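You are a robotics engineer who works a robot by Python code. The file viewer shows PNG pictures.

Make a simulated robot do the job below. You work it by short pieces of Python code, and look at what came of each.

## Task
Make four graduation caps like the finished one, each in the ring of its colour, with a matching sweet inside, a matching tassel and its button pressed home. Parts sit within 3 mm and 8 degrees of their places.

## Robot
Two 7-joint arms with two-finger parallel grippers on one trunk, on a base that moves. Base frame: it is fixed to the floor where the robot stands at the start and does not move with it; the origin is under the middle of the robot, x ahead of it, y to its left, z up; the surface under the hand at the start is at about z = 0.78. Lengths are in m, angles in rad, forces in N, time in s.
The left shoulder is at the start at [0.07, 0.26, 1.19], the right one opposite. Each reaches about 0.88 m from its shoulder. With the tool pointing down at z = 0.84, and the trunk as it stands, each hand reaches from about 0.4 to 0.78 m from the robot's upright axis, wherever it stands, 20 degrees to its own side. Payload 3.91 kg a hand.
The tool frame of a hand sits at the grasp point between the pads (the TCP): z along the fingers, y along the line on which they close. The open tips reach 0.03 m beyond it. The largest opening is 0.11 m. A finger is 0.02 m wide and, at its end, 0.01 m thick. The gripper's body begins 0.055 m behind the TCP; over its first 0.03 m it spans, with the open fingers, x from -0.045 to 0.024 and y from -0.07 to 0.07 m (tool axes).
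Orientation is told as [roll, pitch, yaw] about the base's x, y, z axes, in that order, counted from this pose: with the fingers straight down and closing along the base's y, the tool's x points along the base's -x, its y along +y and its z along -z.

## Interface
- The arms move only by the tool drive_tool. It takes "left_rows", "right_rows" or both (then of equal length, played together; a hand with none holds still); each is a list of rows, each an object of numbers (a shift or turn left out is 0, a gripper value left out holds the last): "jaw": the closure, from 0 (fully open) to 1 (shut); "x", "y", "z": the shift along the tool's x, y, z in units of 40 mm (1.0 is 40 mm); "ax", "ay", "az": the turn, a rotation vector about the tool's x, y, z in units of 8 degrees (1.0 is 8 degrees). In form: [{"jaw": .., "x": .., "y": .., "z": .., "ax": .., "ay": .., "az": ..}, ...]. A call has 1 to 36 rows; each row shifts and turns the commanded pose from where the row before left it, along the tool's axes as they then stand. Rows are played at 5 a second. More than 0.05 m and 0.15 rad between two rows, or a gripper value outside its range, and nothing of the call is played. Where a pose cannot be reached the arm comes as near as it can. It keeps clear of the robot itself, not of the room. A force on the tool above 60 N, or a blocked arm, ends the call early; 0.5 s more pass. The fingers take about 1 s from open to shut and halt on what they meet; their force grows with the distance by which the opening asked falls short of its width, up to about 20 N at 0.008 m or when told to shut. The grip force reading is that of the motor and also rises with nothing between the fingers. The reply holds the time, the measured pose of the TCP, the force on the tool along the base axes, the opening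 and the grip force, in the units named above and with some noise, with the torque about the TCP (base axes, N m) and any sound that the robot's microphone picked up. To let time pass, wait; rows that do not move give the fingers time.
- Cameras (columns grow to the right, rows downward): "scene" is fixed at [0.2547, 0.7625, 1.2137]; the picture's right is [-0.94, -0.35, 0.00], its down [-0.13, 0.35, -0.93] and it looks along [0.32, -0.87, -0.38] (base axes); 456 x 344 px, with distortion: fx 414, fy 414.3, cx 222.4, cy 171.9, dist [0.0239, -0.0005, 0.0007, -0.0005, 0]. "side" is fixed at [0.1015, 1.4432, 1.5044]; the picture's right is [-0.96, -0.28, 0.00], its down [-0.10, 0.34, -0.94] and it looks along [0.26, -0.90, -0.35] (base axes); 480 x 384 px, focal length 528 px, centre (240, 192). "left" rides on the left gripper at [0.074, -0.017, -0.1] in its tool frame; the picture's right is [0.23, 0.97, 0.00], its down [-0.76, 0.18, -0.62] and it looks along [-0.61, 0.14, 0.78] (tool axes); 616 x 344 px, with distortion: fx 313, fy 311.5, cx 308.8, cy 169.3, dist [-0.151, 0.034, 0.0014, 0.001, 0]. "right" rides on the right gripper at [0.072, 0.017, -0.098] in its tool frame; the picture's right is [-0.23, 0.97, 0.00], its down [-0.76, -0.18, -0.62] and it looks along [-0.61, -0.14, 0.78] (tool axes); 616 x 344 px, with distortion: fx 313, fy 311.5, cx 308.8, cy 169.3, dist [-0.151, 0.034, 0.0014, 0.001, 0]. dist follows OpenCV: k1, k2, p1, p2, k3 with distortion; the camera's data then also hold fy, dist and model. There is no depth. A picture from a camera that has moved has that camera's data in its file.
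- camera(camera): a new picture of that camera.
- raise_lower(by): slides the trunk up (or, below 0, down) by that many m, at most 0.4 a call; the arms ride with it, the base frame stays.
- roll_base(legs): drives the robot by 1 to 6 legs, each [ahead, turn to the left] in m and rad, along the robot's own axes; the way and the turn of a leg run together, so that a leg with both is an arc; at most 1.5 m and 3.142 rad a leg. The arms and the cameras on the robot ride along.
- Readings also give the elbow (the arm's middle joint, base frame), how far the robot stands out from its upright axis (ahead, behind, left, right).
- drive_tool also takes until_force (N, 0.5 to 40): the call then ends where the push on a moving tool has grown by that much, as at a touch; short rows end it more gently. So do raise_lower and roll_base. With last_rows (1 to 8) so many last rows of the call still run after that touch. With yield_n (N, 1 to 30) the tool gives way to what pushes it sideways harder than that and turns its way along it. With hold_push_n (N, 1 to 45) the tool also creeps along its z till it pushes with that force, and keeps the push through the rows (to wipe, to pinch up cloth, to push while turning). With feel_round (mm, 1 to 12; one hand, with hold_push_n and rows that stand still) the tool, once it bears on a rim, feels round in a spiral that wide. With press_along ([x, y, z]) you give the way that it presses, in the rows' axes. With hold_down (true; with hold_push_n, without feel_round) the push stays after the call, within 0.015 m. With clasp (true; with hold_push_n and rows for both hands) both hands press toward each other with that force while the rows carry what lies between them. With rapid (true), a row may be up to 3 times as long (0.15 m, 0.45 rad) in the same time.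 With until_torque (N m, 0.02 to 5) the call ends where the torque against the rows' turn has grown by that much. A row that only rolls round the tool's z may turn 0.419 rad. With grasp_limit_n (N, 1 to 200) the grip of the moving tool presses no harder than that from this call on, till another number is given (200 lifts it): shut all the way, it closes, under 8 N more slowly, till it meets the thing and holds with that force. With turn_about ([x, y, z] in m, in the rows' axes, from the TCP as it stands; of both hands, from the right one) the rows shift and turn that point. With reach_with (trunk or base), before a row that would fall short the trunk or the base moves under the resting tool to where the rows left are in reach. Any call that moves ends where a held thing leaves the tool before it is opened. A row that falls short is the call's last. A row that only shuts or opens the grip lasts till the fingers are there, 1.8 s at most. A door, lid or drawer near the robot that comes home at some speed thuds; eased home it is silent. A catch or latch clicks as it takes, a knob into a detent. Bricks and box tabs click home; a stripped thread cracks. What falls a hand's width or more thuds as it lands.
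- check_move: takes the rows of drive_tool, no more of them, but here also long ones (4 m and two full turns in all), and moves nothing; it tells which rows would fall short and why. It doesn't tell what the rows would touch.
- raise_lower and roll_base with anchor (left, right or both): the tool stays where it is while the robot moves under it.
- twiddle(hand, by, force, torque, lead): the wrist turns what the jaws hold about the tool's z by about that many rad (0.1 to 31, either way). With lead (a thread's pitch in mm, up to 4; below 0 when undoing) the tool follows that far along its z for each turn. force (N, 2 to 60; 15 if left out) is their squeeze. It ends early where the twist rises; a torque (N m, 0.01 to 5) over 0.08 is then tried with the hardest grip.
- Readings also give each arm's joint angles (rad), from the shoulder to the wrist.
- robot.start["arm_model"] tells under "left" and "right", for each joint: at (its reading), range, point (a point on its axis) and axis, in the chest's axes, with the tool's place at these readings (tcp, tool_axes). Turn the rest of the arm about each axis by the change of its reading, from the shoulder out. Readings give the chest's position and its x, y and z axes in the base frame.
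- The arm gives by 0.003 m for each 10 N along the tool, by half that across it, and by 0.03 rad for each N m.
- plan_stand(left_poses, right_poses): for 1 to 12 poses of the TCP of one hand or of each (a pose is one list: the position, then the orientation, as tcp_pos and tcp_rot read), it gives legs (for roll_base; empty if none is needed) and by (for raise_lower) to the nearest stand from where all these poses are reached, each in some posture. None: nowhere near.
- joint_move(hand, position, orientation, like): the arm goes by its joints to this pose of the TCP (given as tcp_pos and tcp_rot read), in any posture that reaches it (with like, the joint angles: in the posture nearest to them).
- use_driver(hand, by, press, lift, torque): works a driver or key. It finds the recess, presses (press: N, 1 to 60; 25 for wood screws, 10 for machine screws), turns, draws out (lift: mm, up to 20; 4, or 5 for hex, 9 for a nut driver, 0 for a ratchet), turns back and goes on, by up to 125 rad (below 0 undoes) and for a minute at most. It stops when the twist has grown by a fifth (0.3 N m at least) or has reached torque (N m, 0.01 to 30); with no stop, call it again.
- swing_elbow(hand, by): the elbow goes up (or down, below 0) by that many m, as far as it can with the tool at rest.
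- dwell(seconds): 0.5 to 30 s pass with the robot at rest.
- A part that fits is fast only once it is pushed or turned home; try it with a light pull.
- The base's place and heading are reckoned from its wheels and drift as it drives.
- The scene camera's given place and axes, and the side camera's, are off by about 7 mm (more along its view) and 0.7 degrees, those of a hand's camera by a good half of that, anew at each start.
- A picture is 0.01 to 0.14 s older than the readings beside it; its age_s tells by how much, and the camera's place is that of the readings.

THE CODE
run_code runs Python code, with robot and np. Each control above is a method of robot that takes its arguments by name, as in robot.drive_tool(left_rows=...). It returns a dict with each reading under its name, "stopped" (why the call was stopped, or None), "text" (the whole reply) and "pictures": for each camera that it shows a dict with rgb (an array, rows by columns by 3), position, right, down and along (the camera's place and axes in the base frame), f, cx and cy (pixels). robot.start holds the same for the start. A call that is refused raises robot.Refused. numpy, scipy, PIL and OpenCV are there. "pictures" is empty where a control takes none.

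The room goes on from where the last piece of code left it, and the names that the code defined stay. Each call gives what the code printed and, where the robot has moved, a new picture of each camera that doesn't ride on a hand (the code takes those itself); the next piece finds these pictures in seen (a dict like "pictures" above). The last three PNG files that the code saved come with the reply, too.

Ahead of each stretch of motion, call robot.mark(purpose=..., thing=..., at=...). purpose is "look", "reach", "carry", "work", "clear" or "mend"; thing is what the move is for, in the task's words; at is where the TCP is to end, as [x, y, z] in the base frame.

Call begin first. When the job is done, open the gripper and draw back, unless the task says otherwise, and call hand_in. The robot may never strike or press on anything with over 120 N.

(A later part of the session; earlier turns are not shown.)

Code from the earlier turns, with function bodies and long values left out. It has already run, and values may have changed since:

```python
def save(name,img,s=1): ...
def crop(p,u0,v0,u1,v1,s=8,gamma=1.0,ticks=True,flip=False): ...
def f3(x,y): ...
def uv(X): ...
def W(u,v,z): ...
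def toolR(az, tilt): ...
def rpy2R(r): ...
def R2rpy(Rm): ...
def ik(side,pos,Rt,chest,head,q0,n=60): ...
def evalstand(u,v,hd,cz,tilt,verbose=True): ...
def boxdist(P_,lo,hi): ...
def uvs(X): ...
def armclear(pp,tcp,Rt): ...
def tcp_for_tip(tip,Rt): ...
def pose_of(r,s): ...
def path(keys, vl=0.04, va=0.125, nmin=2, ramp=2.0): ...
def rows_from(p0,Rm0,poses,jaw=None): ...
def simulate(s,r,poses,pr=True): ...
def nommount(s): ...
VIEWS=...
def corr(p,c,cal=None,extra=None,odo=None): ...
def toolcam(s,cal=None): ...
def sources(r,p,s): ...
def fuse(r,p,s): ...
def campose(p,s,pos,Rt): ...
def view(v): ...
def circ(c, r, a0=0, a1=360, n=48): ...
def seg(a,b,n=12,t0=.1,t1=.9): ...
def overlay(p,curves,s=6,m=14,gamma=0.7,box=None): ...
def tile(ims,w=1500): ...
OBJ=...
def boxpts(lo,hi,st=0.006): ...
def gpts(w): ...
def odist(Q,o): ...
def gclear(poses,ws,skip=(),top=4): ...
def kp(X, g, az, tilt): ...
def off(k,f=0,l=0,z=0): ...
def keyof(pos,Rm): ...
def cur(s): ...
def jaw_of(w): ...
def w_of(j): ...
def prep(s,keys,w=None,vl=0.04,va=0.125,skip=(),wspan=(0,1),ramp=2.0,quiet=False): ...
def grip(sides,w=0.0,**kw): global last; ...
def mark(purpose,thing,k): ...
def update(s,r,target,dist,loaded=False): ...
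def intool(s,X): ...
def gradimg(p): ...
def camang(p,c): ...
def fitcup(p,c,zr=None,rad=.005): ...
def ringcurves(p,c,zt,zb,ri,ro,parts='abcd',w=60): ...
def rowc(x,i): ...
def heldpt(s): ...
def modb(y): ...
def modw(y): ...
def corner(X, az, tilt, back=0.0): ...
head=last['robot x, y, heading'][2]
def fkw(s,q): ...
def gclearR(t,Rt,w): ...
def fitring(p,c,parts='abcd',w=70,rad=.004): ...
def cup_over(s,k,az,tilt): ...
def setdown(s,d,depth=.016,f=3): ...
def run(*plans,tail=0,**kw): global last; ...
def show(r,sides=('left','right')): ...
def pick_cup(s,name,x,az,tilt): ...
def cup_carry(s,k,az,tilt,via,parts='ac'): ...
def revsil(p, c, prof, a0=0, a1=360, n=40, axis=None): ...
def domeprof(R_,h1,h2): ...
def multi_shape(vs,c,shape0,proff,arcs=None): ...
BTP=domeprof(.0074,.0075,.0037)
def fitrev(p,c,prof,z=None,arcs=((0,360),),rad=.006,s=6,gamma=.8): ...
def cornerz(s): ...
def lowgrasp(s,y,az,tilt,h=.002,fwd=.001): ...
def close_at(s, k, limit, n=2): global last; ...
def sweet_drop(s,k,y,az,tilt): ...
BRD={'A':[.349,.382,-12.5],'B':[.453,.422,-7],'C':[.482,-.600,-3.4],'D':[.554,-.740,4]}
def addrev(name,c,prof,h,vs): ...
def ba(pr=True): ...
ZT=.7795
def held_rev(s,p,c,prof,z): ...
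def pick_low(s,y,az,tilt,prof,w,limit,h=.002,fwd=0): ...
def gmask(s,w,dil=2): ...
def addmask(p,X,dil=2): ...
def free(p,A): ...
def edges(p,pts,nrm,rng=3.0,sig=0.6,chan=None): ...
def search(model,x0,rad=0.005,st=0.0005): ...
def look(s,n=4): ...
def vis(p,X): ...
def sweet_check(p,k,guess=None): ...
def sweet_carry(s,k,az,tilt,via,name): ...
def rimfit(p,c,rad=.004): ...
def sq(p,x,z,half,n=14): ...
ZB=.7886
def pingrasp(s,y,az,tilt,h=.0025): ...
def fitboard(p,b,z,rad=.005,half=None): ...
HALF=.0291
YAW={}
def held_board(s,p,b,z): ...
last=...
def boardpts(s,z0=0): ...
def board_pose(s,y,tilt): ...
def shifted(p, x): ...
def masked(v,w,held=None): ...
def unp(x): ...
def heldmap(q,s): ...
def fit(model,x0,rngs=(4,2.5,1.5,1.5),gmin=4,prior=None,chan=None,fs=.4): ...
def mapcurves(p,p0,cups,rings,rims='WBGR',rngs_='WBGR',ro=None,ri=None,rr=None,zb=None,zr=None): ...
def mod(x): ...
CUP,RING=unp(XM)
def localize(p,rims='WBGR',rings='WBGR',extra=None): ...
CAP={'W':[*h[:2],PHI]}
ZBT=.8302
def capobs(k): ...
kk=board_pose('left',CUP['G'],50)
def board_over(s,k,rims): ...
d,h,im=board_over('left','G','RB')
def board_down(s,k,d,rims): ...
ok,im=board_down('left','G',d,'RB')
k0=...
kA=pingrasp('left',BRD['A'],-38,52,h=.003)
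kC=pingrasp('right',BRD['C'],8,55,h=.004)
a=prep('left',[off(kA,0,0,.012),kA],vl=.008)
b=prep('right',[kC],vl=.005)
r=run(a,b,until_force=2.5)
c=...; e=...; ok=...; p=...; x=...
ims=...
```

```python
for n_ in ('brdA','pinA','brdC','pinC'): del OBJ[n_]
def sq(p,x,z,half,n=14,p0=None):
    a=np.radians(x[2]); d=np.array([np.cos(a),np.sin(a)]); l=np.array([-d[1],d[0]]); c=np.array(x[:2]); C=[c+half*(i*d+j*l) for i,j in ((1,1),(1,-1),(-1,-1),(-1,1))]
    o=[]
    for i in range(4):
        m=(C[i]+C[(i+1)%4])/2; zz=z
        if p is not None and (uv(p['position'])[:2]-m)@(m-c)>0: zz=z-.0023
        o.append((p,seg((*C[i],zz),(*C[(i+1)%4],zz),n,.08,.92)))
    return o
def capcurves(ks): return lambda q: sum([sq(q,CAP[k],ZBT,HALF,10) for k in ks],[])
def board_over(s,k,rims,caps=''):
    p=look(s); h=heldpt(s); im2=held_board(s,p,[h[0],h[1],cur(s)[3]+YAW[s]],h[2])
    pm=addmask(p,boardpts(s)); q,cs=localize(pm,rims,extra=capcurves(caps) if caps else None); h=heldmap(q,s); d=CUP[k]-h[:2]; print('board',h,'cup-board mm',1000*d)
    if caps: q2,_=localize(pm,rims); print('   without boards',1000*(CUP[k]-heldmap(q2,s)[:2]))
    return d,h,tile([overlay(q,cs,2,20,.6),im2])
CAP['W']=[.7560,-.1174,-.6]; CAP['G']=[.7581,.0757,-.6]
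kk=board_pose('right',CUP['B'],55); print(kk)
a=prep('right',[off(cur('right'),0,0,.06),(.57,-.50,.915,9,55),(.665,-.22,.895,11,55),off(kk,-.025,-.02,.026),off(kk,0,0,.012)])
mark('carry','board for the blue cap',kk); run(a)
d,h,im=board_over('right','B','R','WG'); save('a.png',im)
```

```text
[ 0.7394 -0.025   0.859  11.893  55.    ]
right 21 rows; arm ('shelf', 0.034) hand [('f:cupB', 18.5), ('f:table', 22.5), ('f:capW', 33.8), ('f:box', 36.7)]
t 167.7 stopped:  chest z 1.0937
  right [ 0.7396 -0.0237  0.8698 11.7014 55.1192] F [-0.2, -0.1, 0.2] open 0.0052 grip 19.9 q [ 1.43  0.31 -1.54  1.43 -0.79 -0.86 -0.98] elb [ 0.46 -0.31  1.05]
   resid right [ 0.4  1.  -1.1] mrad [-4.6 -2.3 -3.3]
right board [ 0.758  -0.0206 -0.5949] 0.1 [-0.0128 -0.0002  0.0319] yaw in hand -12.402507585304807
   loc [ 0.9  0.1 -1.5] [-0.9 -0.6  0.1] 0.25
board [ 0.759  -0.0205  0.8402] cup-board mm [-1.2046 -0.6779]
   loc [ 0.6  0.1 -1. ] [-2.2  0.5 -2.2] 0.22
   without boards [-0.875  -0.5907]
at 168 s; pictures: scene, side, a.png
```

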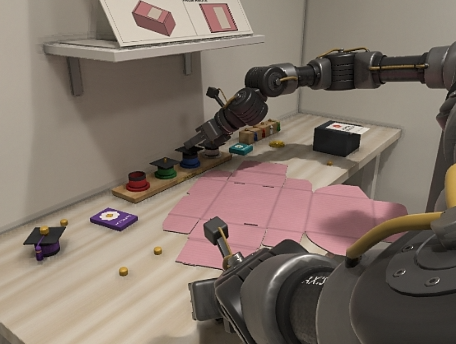

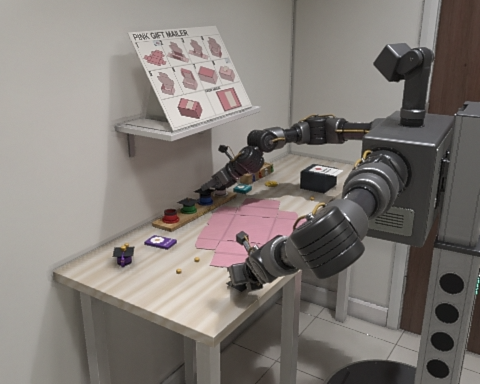

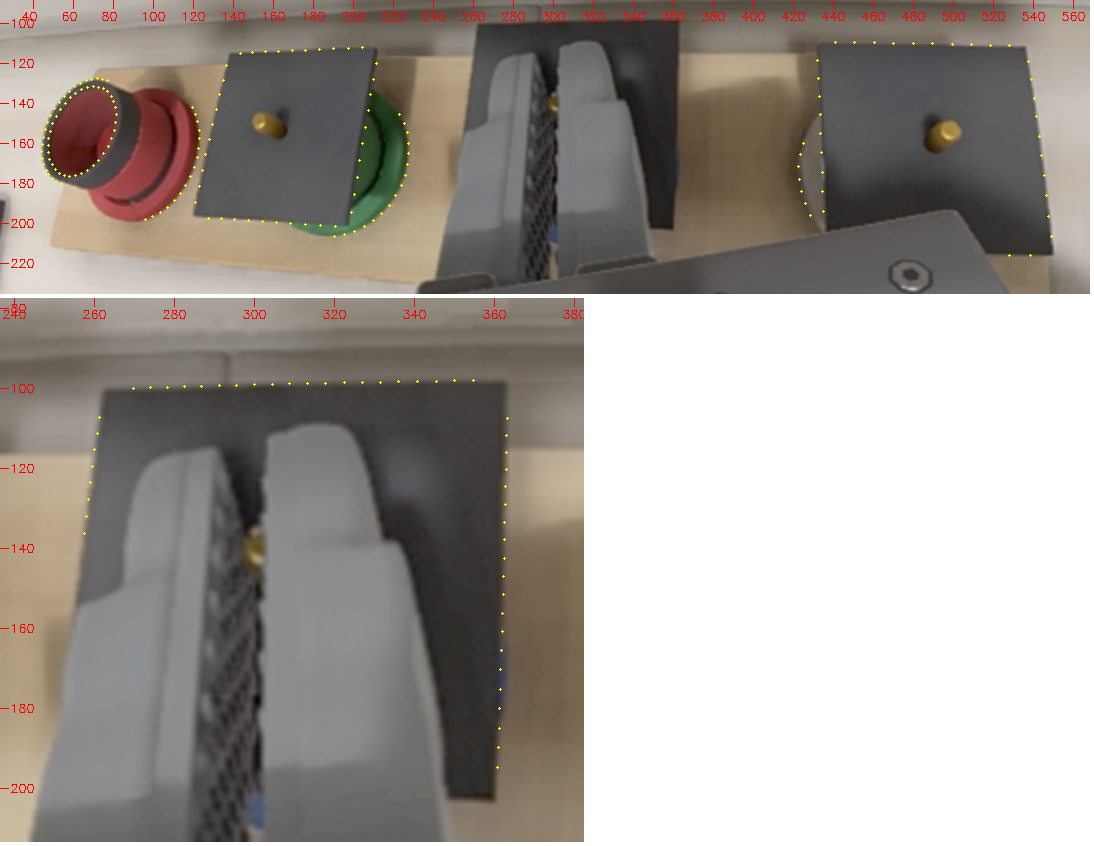

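```python
def board_down(s,k,d,rims,caps):
    k0=cur(s); k1=k0+[d[0],d[1],-.002,0,0]
    a=prep(s,[k1,off(k1,0,0,-.0125)],vl=.003,quiet=True); r=run(a,until_force=3)
    d,h,im=board_over(s,k,rims,caps); ok=bool(r['stopped']) and h[2]<ZBT+.002 and np.linalg.norm(d)<.002
    print('seated',ok); 
    if ok: CAP[k]=[*h[:2],cur(s)[3]+YAW[s]]; capobs(k)
    return ok,im
ok,im=board_down('right','B',.85*d,'R','WG'); save('a.png',im)
for tl in (50,54):
  for az in (0,10):
    print('tilt',tl,'az',az)
    ks=[cur('right'),corner((.733,-.427,.80),az,tl),corner((.68,-.2,.86),az,tl)]+[corner((CUP[k][0]-.04,CUP[k][1],.84),az,tl) for k in 'WBGR']
    q=np.array(last['right_joint angles'])
    for i in range(1,len(ks)):
        for k in path([ks[i-1],ks[i]]): Rt=toolR(*k[3:]); q,e,pp=ik('right',W(*k[:3]),Rt,np.array(last['chest position']),head,q)
        print('  ',np.round(k,3),'e %.3f'%e,np.round(q,2),np.round(uv(pp[3]),2),armclear(pp,W(*k[:3]),Rt))
```

```text
t 169.6 stopped: stopped in row 7 (right hand): the force on the tool changed by as much as was asked; the comma chest z 1.0937
  right [ 0.7382 -0.0255  0.8589 11.7954 55.1188] F [-0.1, -0.3, 1.5] open 0.0052 grip 19.5 q [ 1.42  0.31 -1.55  1.43 -0.76 -0.86 -0.99] elb [ 0.46 -0.31  1.04]
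   resid right [-0.4  0.2 -0. ] mrad [-1.8 -1.6 -2.2]
right board [ 0.7568 -0.0211 -0.6614] 0.08 [-0.0128 -0.0002  0.0319] yaw in hand -12.427969912788969
   loc [ 0.3  0.2 -0.8] [-1.4  0.   0.7] 0.26
board [ 0.7571 -0.0209  0.8298] cup-board mm [ 0.6189 -0.2627]
   loc [ 0.1  0.2 -0.7] [-1.3  0.7 -1.3] 0.19
   without boards [ 0.8627 -0.2082]
seated True
tilt 50 az 0
   [ 0.716 -0.427  0.826  0.    50.   ] e 0.000 [ 1.37  1.07 -1.6   1.55 -0.54 -0.47 -1.27] [ 0.32 -0.55  1.05] ('box', 0.036)
   [ 0.663 -0.2    0.886  0.    50.   ] e 0.000 [ 1.53  0.66 -1.55  1.89 -1.25 -0.86 -0.43] [ 0.42 -0.44  1.08] ('shelf', 0.065)
   [ 0.699 -0.118  0.866  0.    50.   ] e 0.000 [ 1.5   0.43 -1.57  1.63 -1.18 -0.88 -0.48] [ 0.45 -0.36  1.07] ('shelf', 0.034)
   [ 0.701 -0.021  0.866  0.    50.   ] e 0.000 [ 1.5   0.18 -1.56  1.43 -1.25 -0.9  -0.41] [ 0.47 -0.26  1.07] ('shelf', 0.03)
   [ 0.701  0.076  0.866  0.    50.   ] e 0.000 [ 1.51 -0.08 -1.57  1.13 -1.2  -0.88 -0.46] [ 0.46 -0.16  1.07] ('shelf', 0.032)
   [ 0.703  0.172  0.866  0.    50.   ] e 0.000 [ 1.45 -0.37 -1.47  0.67 -0.97 -0.91 -0.81] [ 0.42 -0.06  1.06] ('shelf', 0.042)
tilt 50 az 10
   [ 0.716 -0.43   0.826 10.    50.   ] e 0.000 [ 1.38  1.09 -1.63  1.49 -0.47 -0.26 -1.44] [ 0.31 -0.56  1.05] ('box', 0.037)
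   [ 0.663 -0.203  0.886 10.    50.   ] e 0.000 [ 1.53  0.77 -1.58  1.91 -0.98 -0.75 -0.77] [ 0.4  -0.47  1.08] ('shelf', 0.094)
   [ 0.699 -0.121  0.866 10.    50.   ] e 0.000 [ 1.5   0.53 -1.6   1.69 -0.95 -0.79 -0.77] [ 0.44 -0.39  1.07] ('shelf', 0.042)
   [ 0.701 -0.024  0.866 10.    50.   ] e 0.000 [ 1.5   0.28 -1.59  1.52 -1.04 -0.83 -0.67] [ 0.46 -0.3   1.07] ('shelf', 0.035)
   [ 0.701  0.073  0.866 10.    50.   ] e 0.000 [ 1.5   0.03 -1.58  1.27 -1.04 -0.83 -0.67] [ 0.46 -0.21  1.07] ('shelf', 0.035)
   [ 0.703  0.169  0.866 10.    50.   ] e 0.000 [ 1.5  -0.26 -1.6   0.87 -0.94 -0.75 -0.79] [ 0.43 -0.1   1.07] ('shelf', 0.041)
tilt 54 az 0
   [ 0.714 -0.427  0.825  0.    54.   ] e 0.000 [ 1.35  1.09 -1.64  1.58 -0.4  -0.51 -1.31] [ 0.31 -0.56  1.05] ('box', 0.024)
   [ 0.661 -0.2    0.885  0.    54.   ] e 0.000 [ 1.5   0.68 -1.56  1.92 -1.2  -0.95 -0.45] [ 0.42 -0.44  1.07] ('shelf', 0.078)
   [ 0.697 -0.118  0.865  0.    54.   ] e 0.000 [ 1.47  0.45 -1.58  1.67 -1.13 -0.98 -0.5 ] [ 0.45 -0.36  1.06] ('shelf', 0.049)
   [ 0.699 -0.021  0.865  0.    54.   ] e 0.000 [ 1.47  0.19 -1.56  1.47 -1.22 -1.   -0.42] [ 0.47 -0.27  1.06] ('shelf', 0.044)
   [ 0.699  0.076  0.865  0.    54.   ] e 0.000 [ 1.47 -0.07 -1.57  1.18 -1.17 -0.99 -0.47] [ 0.46 -0.17  1.06] ('shelf', 0.046)
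   [ 0.701  0.172  0.865  0.    54.   ] e 0.000 [ 1.48 -0.37 -1.61  0.73 -0.98 -0.88 -0.67] [ 0.42 -0.07  1.06] ('shelf', 0.056)
tilt 54 az 10
   [ 0.714 -0.43   0.825 10.    54.   ] e 0.000 [ 1.36  1.12 -1.66  1.53 -0.35 -0.29 -1.46] [ 0.3  -0.57  1.05] ('box', 0.025)
   [ 0.661 -0.203  0.885 10.    54.   ] e 0.000 [ 1.51  0.8  -1.6   1.95 -0.86 -0.83 -0.84] [ 0.39 -0.48  1.07] ('shelf', 0.111)
   [ 0.698 -0.121  0.865 10.    54.   ] e 0.000 [ 1.47  0.56 -1.62  1.73 -0.85 -0.87 -0.83] [ 0.44 -0.4   1.06] ('shelf', 0.06)
   [ 0.699 -0.024  0.865 10.    54.   ] e 0.000 [ 1.47  0.3  -1.59  1.57 -0.96 -0.92 -0.71] [ 0.46 -0.31  1.06] ('shelf', 0.051)
   [ 0.699  0.073  0.865 10.    54.   ] e 0.000 [ 1.46  0.05 -1.57  1.32 -0.98 -0.93 -0.7 ] [ 0.46 -0.21  1.05] ('shelf', 0.05)
   [ 0.702  0.169  0.865 10.    54.   ] e 0.000 [ 1.47 -0.23 -1.6   0.95 -0.88 -0.86 -0.81] [ 0.44 -0.11  1.06] ('shelf', 0.056)
at 170 s; pictures: scene, side, a.png
```

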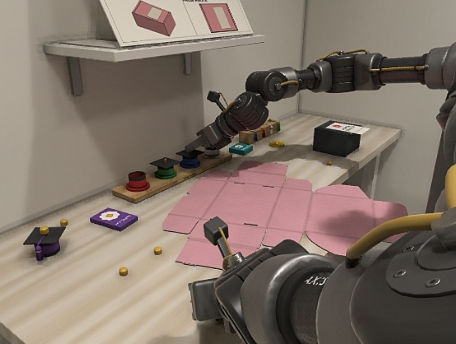

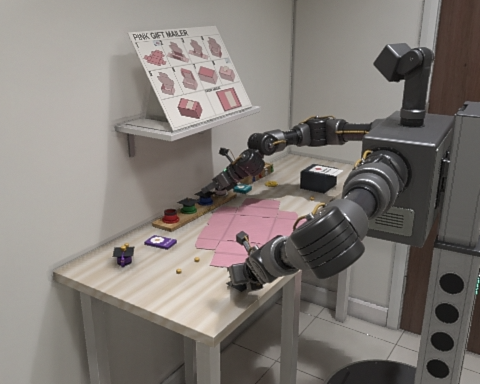

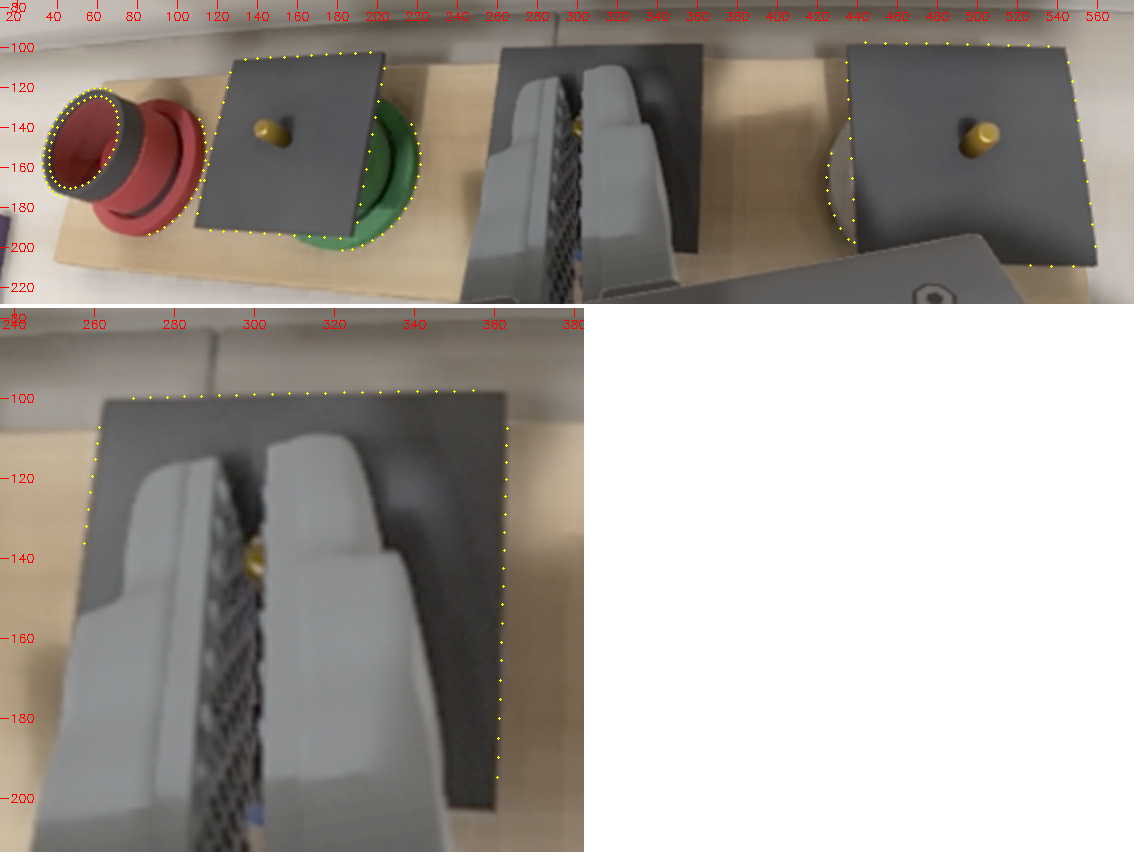

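```python
assert ok
k0=cur('right'); kh=corner((.722,-.4274,.832),0,50)
mark('clear','board of the blue cap',kh); grip(['right'],w=.018)
a=prep('right',[off(k0,-.01,0,.02),(.675,-.20,.888,8,53),kh],w=.028,wspan=(.3,.9))
kk=board_pose('left',CUP['R'],52); print(kk)
b=prep('left',[off(cur('left'),0,0,.05),(.55,.30,.885,-31,52),off(kk,-.025,.005,.022),off(kk,0,0,.012)])
mark('carry','board for the red cap',kk); run(a,b)
d,h,im=board_over('left','R','','GB')
Rt1=look('right')
save('a.png',tile([im,crop(Rt1,0,0,616,230,2.4)]))
```

```text
t 170.2 stopped:  chest z 1.0937
  right [ 0.7385 -0.0255  0.8587 11.6141 55.0051] F [-0.1, 0.9, 1.0] open 0.0191 grip 0.0 q [ 1.42  0.31 -1.55  1.43 -0.76 -0.86 -0.99] elb [ 0.46 -0.32  1.04]
right 13 rows; arm ('shelf', 0.036) hand [('f:cpinB', 6.7), ('f:capB', 13.7), ('f:cupB', 16.4), ('f:rack', 24.8)]
[  0.7436   0.1805   0.8588 -26.744   52.    ]
left 15 rows; arm ('shelf', 0.042) hand [('f:cupR', 17.3), ('f:table', 21.7), ('f:ringR', 43.4), ('f:wall', 46.0)]
t 173.5 stopped:  chest z 1.0972
  right [ 0.707  -0.4283  0.8579 -0.1497 49.7328] F [0.3, 0.7, 0.3] open 0.0277 grip 0.1 q [ 1.33  1.1  -1.44  1.6  -0.67 -0.5  -1.27] elb [ 0.31 -0.56  1.05]
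  left [  0.7435   0.1776   0.8703 -26.8509  51.8527] F [-0.6, -0.2, -0.6] open 0.0048 grip 18.3 q [ 1.33  0.47 -1.31  1.33 -0.71 -0.39 -1.58] elb [0.38 0.43 1.02]
   resid right [ 2.3 -0.7 -0.3] mrad [0.1 3.5 0.2]
   resid left [-0.  -2.1 -0.5] mrad [ 2.3  1.2 -2.9]
left board [0.76   0.171  1.3471] 0.08 [-0.0112  0.0001  0.0322] yaw in hand 28.17199521428006
   loc [ 0.1  0.  -0.9] [ 1.1 -0.3  1.5] 0.31
board [0.7601 0.1711 0.841 ] cup-board mm [0.0844 1.1497]
   loc [ 0.   0.  -0.2] [ 0.9 -0.2 -0.2] 0.18
   without boards [0.1639 1.1951]
at 174 s; pictures: scene, side, a.png
```

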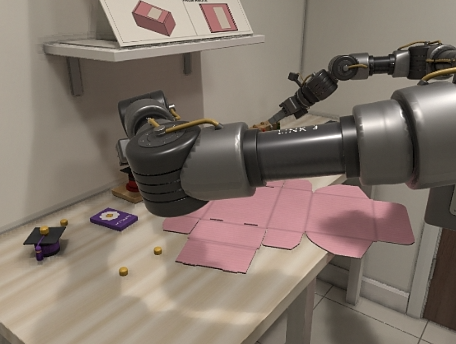

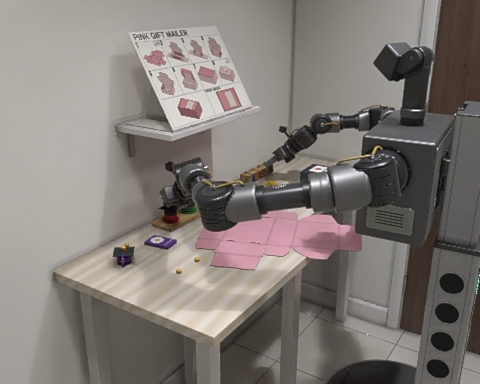

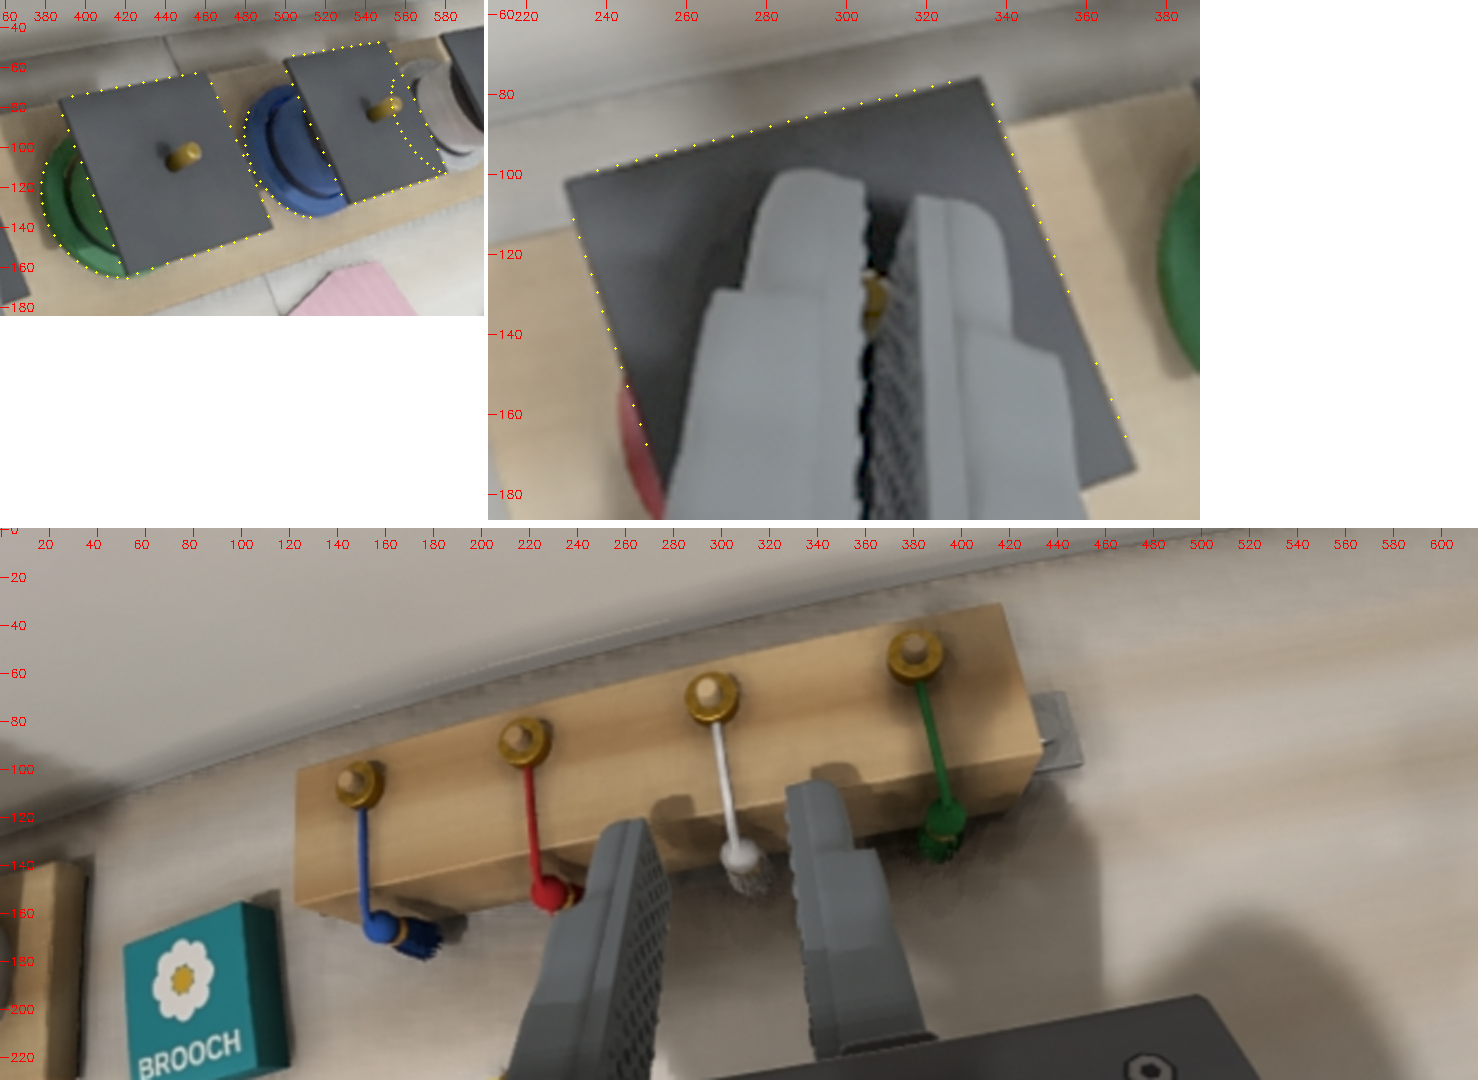

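```python
ok,im=board_down('left','R',.9*d,'','GB'); assert ok
k0=cur('left'); BTN={'A':np.array([.5308,.3323]),'B':np.array([.5323,.4143]),'C':np.array([.768,.3737]),'N':np.array([.4575,-.2926])}
for k in BTN: OBJ['btn'+k]=('c',*BTN[k],.0075,ZT+.011)
kb=lowgrasp('left',BTN['A'],-12,53,h=.002,fwd=0)
mark('clear','board of the red cap',off(kb,-.004,0,.022)); grip(['left'],w=.018)
a=prep('left',[off(k0,-.01,0,.02),(.60,.28,.875,-18,53),off(kb,-.004,0,.022)],w=.028,wspan=(.3,.9)); run(a)
La=look('left'); y,e,im2=fitrev(La,BTN['A'],BTP); print('button',y,e)
Rt1=corr(VIEWS[Rt1['name']][1],'right')
save('a.png',tile([crop(Rt1,130,85,250,190,8,.7),crop(Rt1,275,35,420,160,8,.7)],2200))
save('b.png',tile([crop(view('R4'),0,40,170,190,6,.7),crop(view('L12'),520,35,616,140,8,.7),crop(view('L5'),165,0,215,50,8,.7),crop(view('S'),20,220,70,266,12,.7)],1900))
```

```text
t 175.6 stopped: stopped in row 7 (left hand): the force on the tool changed by as much as was asked; the comman chest z 1.0972
  left [  0.7423   0.1799   0.8586 -26.8753  51.8527] F [0.3, 0.2, 1.7] open 0.0048 grip 18.7 q [ 1.31  0.47 -1.32  1.32 -0.69 -0.38 -1.6 ] elb [0.38 0.43 1.01]
   resid left [-0.6  0.6 -0. ] mrad [ 0.6 -1.6 -1.9]
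left board [0.7599 0.1723 1.2988] 0.11 [-0.0111  0.0001  0.0322] yaw in hand 28.160841489824648
   loc [-0.3  0.8 -1. ] [ 0.9 -0.2  0.8] 0.25
board [0.7596 0.1731 0.8294] cup-board mm [ 0.5944 -0.8574]
   loc [-0.3  0.6 -0.5] [ 1.6 -0.1 -1.1] 0.18
   without boards [ 0.6167 -0.5807]
seated True
t 176.1 stopped:  chest z 1.0972
  left [  0.7423   0.1798   0.8585 -26.8753  51.8527] F [-1.1, -0.4, 0.5] open 0.0189 grip 0.0 q [ 1.31  0.47 -1.32  1.32 -0.69 -0.38 -1.6 ] elb [0.38 0.43 1.01]
left 10 rows; arm ('shelf', 0.047) hand [('f:cpinR', 6.5), ('f:capR', 12.3), ('f:cupR', 15.0), ('f:btnA', 15.2)]
t 178.9 stopped:  chest z 1.0972
  left [  0.5082   0.3336   0.8283 -11.7024  53.2851] F [0.4, -0.7, 0.4] open 0.0285 grip 0.0 q [ 0.98  1.14 -1.26  2.24 -0.55 -0.82 -1.37] elb [0.18 0.61 1.  ]
   resid left [-0.2 -2.  -1.1] mrad [-2.2 -4.8  4.6]
button [0.5308 0.3321] 0.16534001911075635
at 179 s; pictures: scene, side, b.png
```

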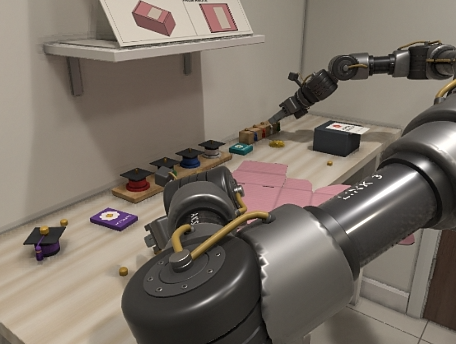

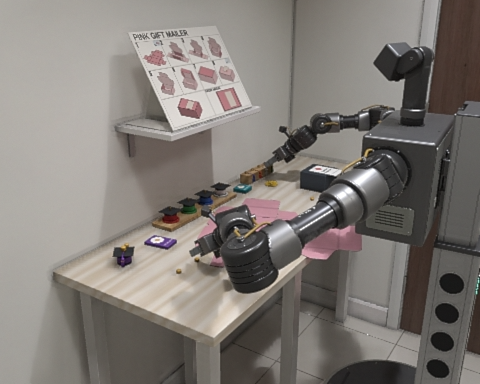

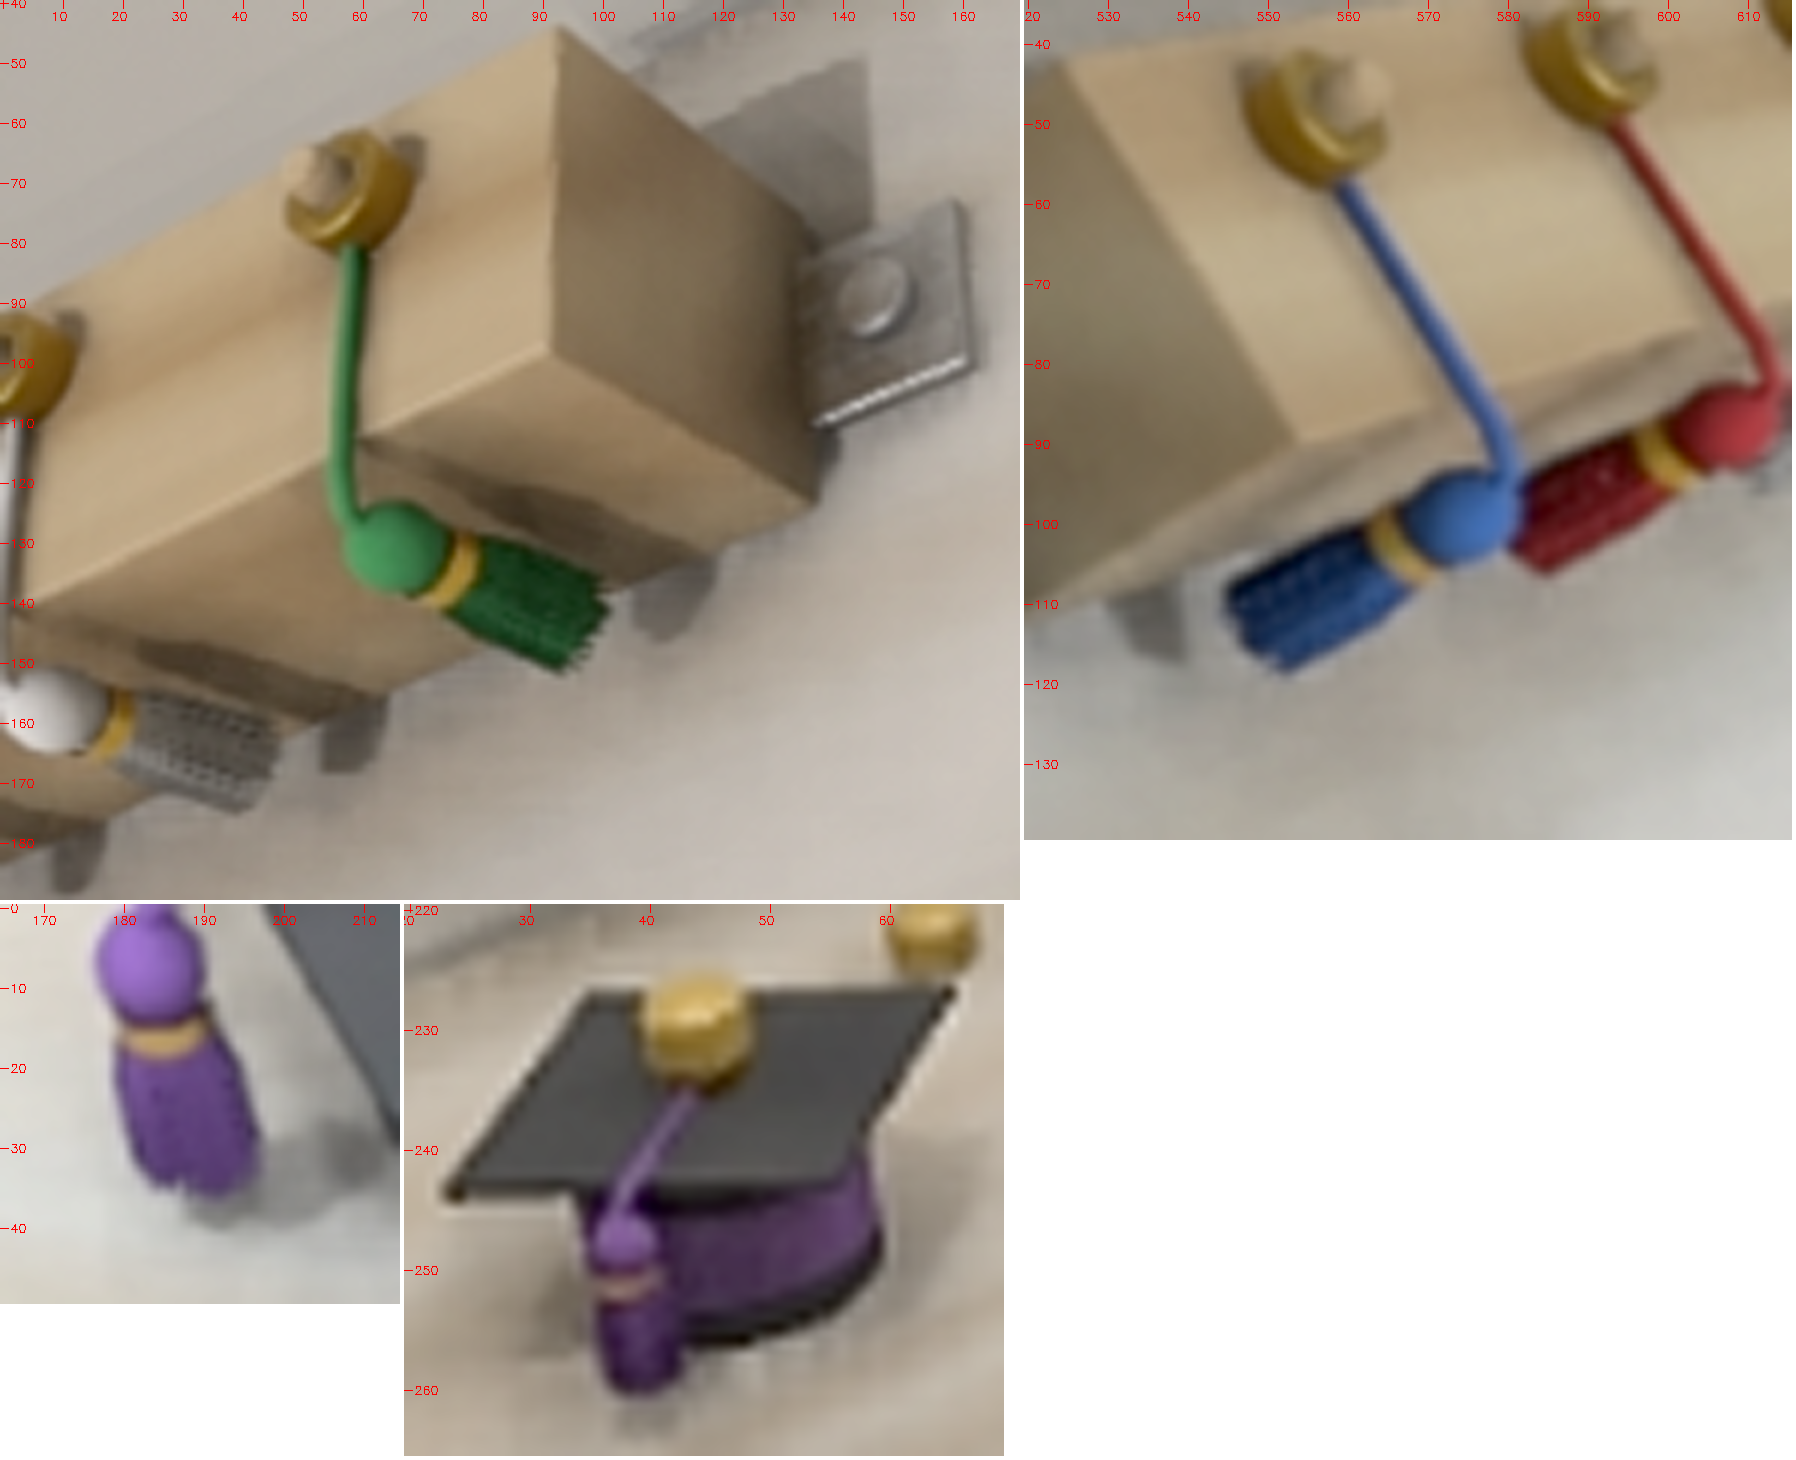

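```python
import inspect
print(OBJ)
Rt2=look('right')
save('a.png',Rt2['rgb'],2.4)
```

```text
{'table': ('b', (0.14, -0.81, 0.5), (0.9, 0.6, 0.7795)), 'wall': ('b', (0.822, -2, 0), (2, 2, 2)), 'rwall': ('b', (-1, -2, 0), (2, -0.795, 2)), 'box': ('b', (0.445, -0.498, 0.7), (0.556, -0.377, 0.856)), 'boxcard': ('b', (0.41, -0.478, 0.85), (0.53, -0.397, 0.858)), 'shelf': ('b', (0.612, -0.178, 1.117), (0.9, 0.33, 1.14)), 'stand': ('b', (0.712, -0.18, 0.7), (0.81, 0.235, 0.796)), 'rack': ('b', (0.741, -0.505, 0.7), (0.79, -0.3, 0.816)), 'fin': ('c', 0.703, 0.454, 0.043, 0.816), 'finbtn': ('c', 0.703, 0.454, 0.008, 0.831), 'packet': ('b', (0.648, np.float64(0.26919938192973253), 0.7), (0.745, 0.33, 0.788)), 'brooch': ('b', (0.69, -0.275, 0.7), (0.76, -0.215, 0.795)), 'bow': ('c', 0.673, -0.359, 0.026, 0.793), 'conf': ('c', 0.569, -0.552, 0.028, 0.793), 'btnA': ('c', np.float64(0.5308), np.float64(0.3323), 0.0075, 0.7905), 'btnB': ('c', np.float64(0.5323), np.float64(0.4143), 0.0075, 0.7905), 'btnC': ('c', np.float64(0.768), np.float64(0.3737), 0.0075, 0.7905), 'btnN': ('c', np.float64(0.4575), np.float64(-0.2926), 0.0075, 0.7905), 'ringR': ('c', np.float64(0.7592771067351372), np.float64(0.17172217776361212), 0.029, np.float64(0.8014729487021737)), 'ringG': ('c', np.float64(0.7581936799338512), np.float64(0.07566617222427263), 0.029, np.float64(0.8014729487021737)), 'ringB': ('c', np.float64(0.7571102531325654), np.float64(-0.020389833315066844), 0.029, np.float64(0.8014729487021737)), 'ringW': ('c', np.float64(0.7560268263312795), np.float64(-0.11644583885440632), 0.029, np.float64(0.8014729487021737)), 'cupW': ('c', np.float64(0.7560268263312795), np.float64(-0.11644583885440632), 0.0215, 0.8275), 'cupR': ('c', np.float64(0.7592771067351372), np.float64(0.17172217776361212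), 0.0215, 0.8275), 'cupG': ('c', np.float64(0.7581936799338512), np.float64(0.07566617222427263), 0.0215, 0.8275), 'cupB': ('c', np.float64(0.7571102531325654), np.float64(-0.020389833315066844), 0.0215, 0.8275), 'capW': ('b', (np.float64(0.72723254066227), np.float64(-0.14659749310841), 0.8272), (np.float64(0.7852325406622701), np.float64(-0.08859749310840999), 0.8302)), 'cpinW': ('c', np.float64(0.7562325406622701), np.float64(-0.11759749310840999), 0.003, 0.8422000000000001), 'capG': ('b', (np.float64(0.728665083792417), np.float64(0.04680314866168256), 0.8272), (np.float64(0.7866650837924171), np.float64(0.10480314866168255), 0.8302)), 'cpinG': ('c', np.float64(0.757665083792417), np.float64(0.07580314866168256), 0.003, 0.8422000000000001), 'capB': ('b', (np.float64(0.7287607395281791), np.float64(-0.05017911983171798), 0.8272), (np.float64(0.7867607395281792), np.float64(0.007820880168282019), 0.8302)), 'cpinB': ('c', np.float64(0.7577607395281791), np.float64(-0.021179119831717982), 0.003, 0.8422000000000001), 'capR': ('b', (np.float64(0.7311905290553989), np.float64(0.14327149215635496), 0.8272), (np.float64(0.789190529055399), np.float64(0.20127149215635495), 0.8302)), 'cpinR': ('c', np.float64(0.760190529055399), np.float64(0.17227149215635496), 0.003, 0.8422000000000001)}
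at 179 s; pictures: a.png
```

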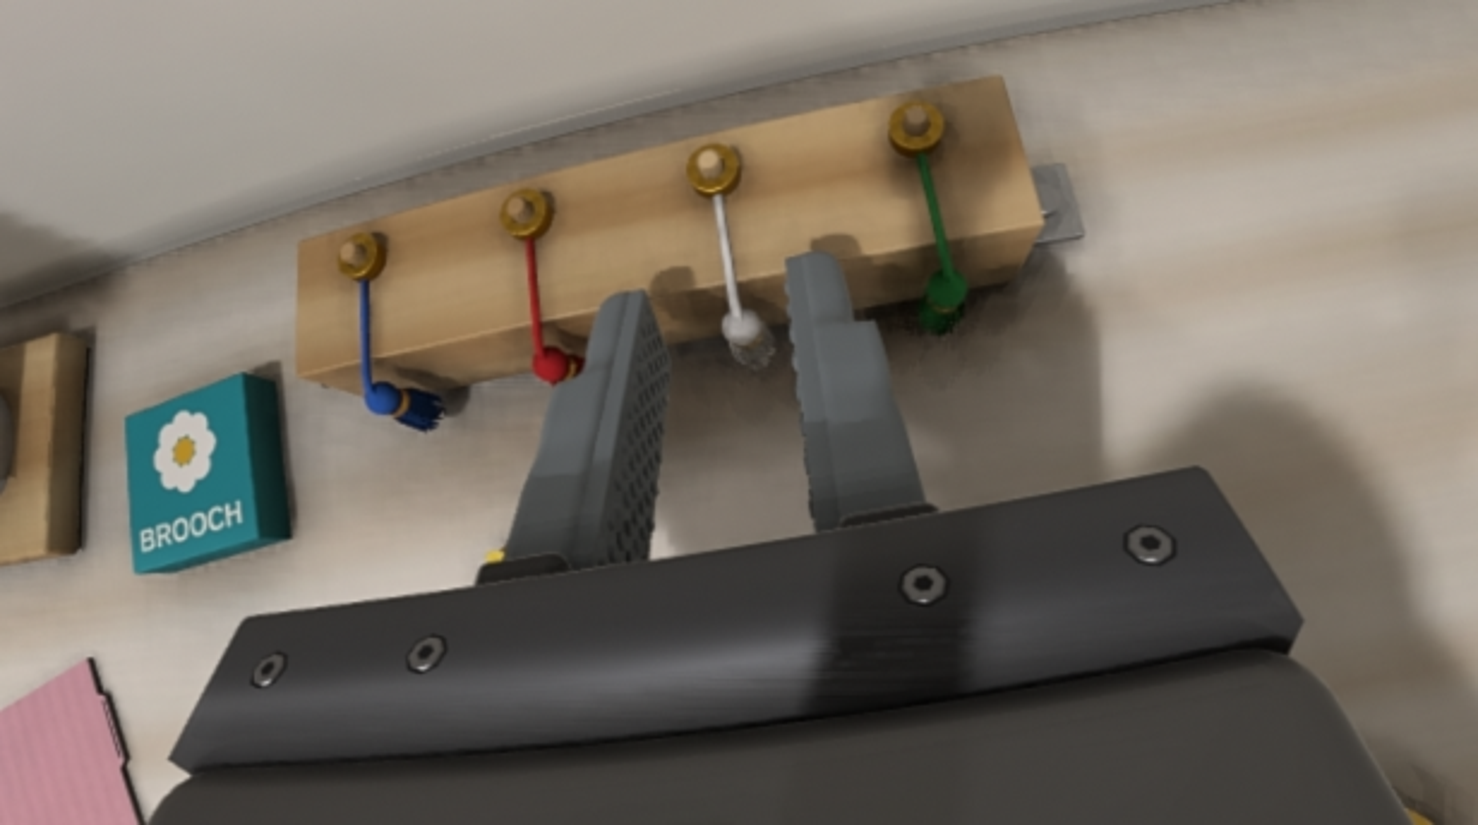

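```python
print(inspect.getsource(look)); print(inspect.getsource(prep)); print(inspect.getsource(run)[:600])
print(list(VIEWS.keys()))
# average several frames for less grain
def lookn(s,n=6):
    ps=[look(s) for _ in range(n)]; p=dict(ps[0]); p['rgb']=np.mean([q['rgb'].astype(np.float32) for q in ps],0).round().astype(np.uint8); return p
Rt2=lookn('right')
save('a.png',tile([crop(Rt2,130,85,200,190,9,.8),crop(Rt2,275,50,335,165,9,.8)]))
save('b.png',tile([crop(Rt2,195,65,255,170,9,.8),crop(Rt2,355,30,425,150,9,.8)]))
```

```text
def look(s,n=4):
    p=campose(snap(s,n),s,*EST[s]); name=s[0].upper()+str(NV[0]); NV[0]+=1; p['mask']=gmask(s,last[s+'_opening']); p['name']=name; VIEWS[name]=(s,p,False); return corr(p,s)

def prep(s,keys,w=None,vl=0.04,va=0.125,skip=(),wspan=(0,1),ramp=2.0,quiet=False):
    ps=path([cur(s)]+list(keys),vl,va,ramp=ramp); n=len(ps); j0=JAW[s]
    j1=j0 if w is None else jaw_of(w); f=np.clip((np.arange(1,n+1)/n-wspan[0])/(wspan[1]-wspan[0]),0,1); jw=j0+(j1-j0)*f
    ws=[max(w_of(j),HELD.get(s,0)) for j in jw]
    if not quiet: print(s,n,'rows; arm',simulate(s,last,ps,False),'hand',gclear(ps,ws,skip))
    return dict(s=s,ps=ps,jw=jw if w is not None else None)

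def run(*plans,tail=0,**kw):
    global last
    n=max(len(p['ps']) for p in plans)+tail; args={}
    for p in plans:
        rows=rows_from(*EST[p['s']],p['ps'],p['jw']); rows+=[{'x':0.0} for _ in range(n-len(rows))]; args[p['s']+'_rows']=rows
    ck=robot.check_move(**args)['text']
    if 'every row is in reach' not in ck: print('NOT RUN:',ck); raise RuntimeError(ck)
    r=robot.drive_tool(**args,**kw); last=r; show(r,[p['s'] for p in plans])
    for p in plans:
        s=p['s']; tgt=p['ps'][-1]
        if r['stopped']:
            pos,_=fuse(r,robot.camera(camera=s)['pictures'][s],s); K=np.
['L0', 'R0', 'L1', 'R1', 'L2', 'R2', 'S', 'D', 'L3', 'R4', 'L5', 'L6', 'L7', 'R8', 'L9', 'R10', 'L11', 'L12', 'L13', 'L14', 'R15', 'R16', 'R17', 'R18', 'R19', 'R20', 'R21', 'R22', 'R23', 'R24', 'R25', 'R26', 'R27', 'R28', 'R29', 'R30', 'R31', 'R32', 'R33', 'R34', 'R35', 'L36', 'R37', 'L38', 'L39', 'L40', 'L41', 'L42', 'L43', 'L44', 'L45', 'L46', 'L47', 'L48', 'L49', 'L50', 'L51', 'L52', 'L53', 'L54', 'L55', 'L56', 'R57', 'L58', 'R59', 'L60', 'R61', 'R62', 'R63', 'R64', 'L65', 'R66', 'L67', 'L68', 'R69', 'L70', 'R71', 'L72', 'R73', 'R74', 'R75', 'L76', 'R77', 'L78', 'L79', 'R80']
at 179 s; pictures: a.png, b.png
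```

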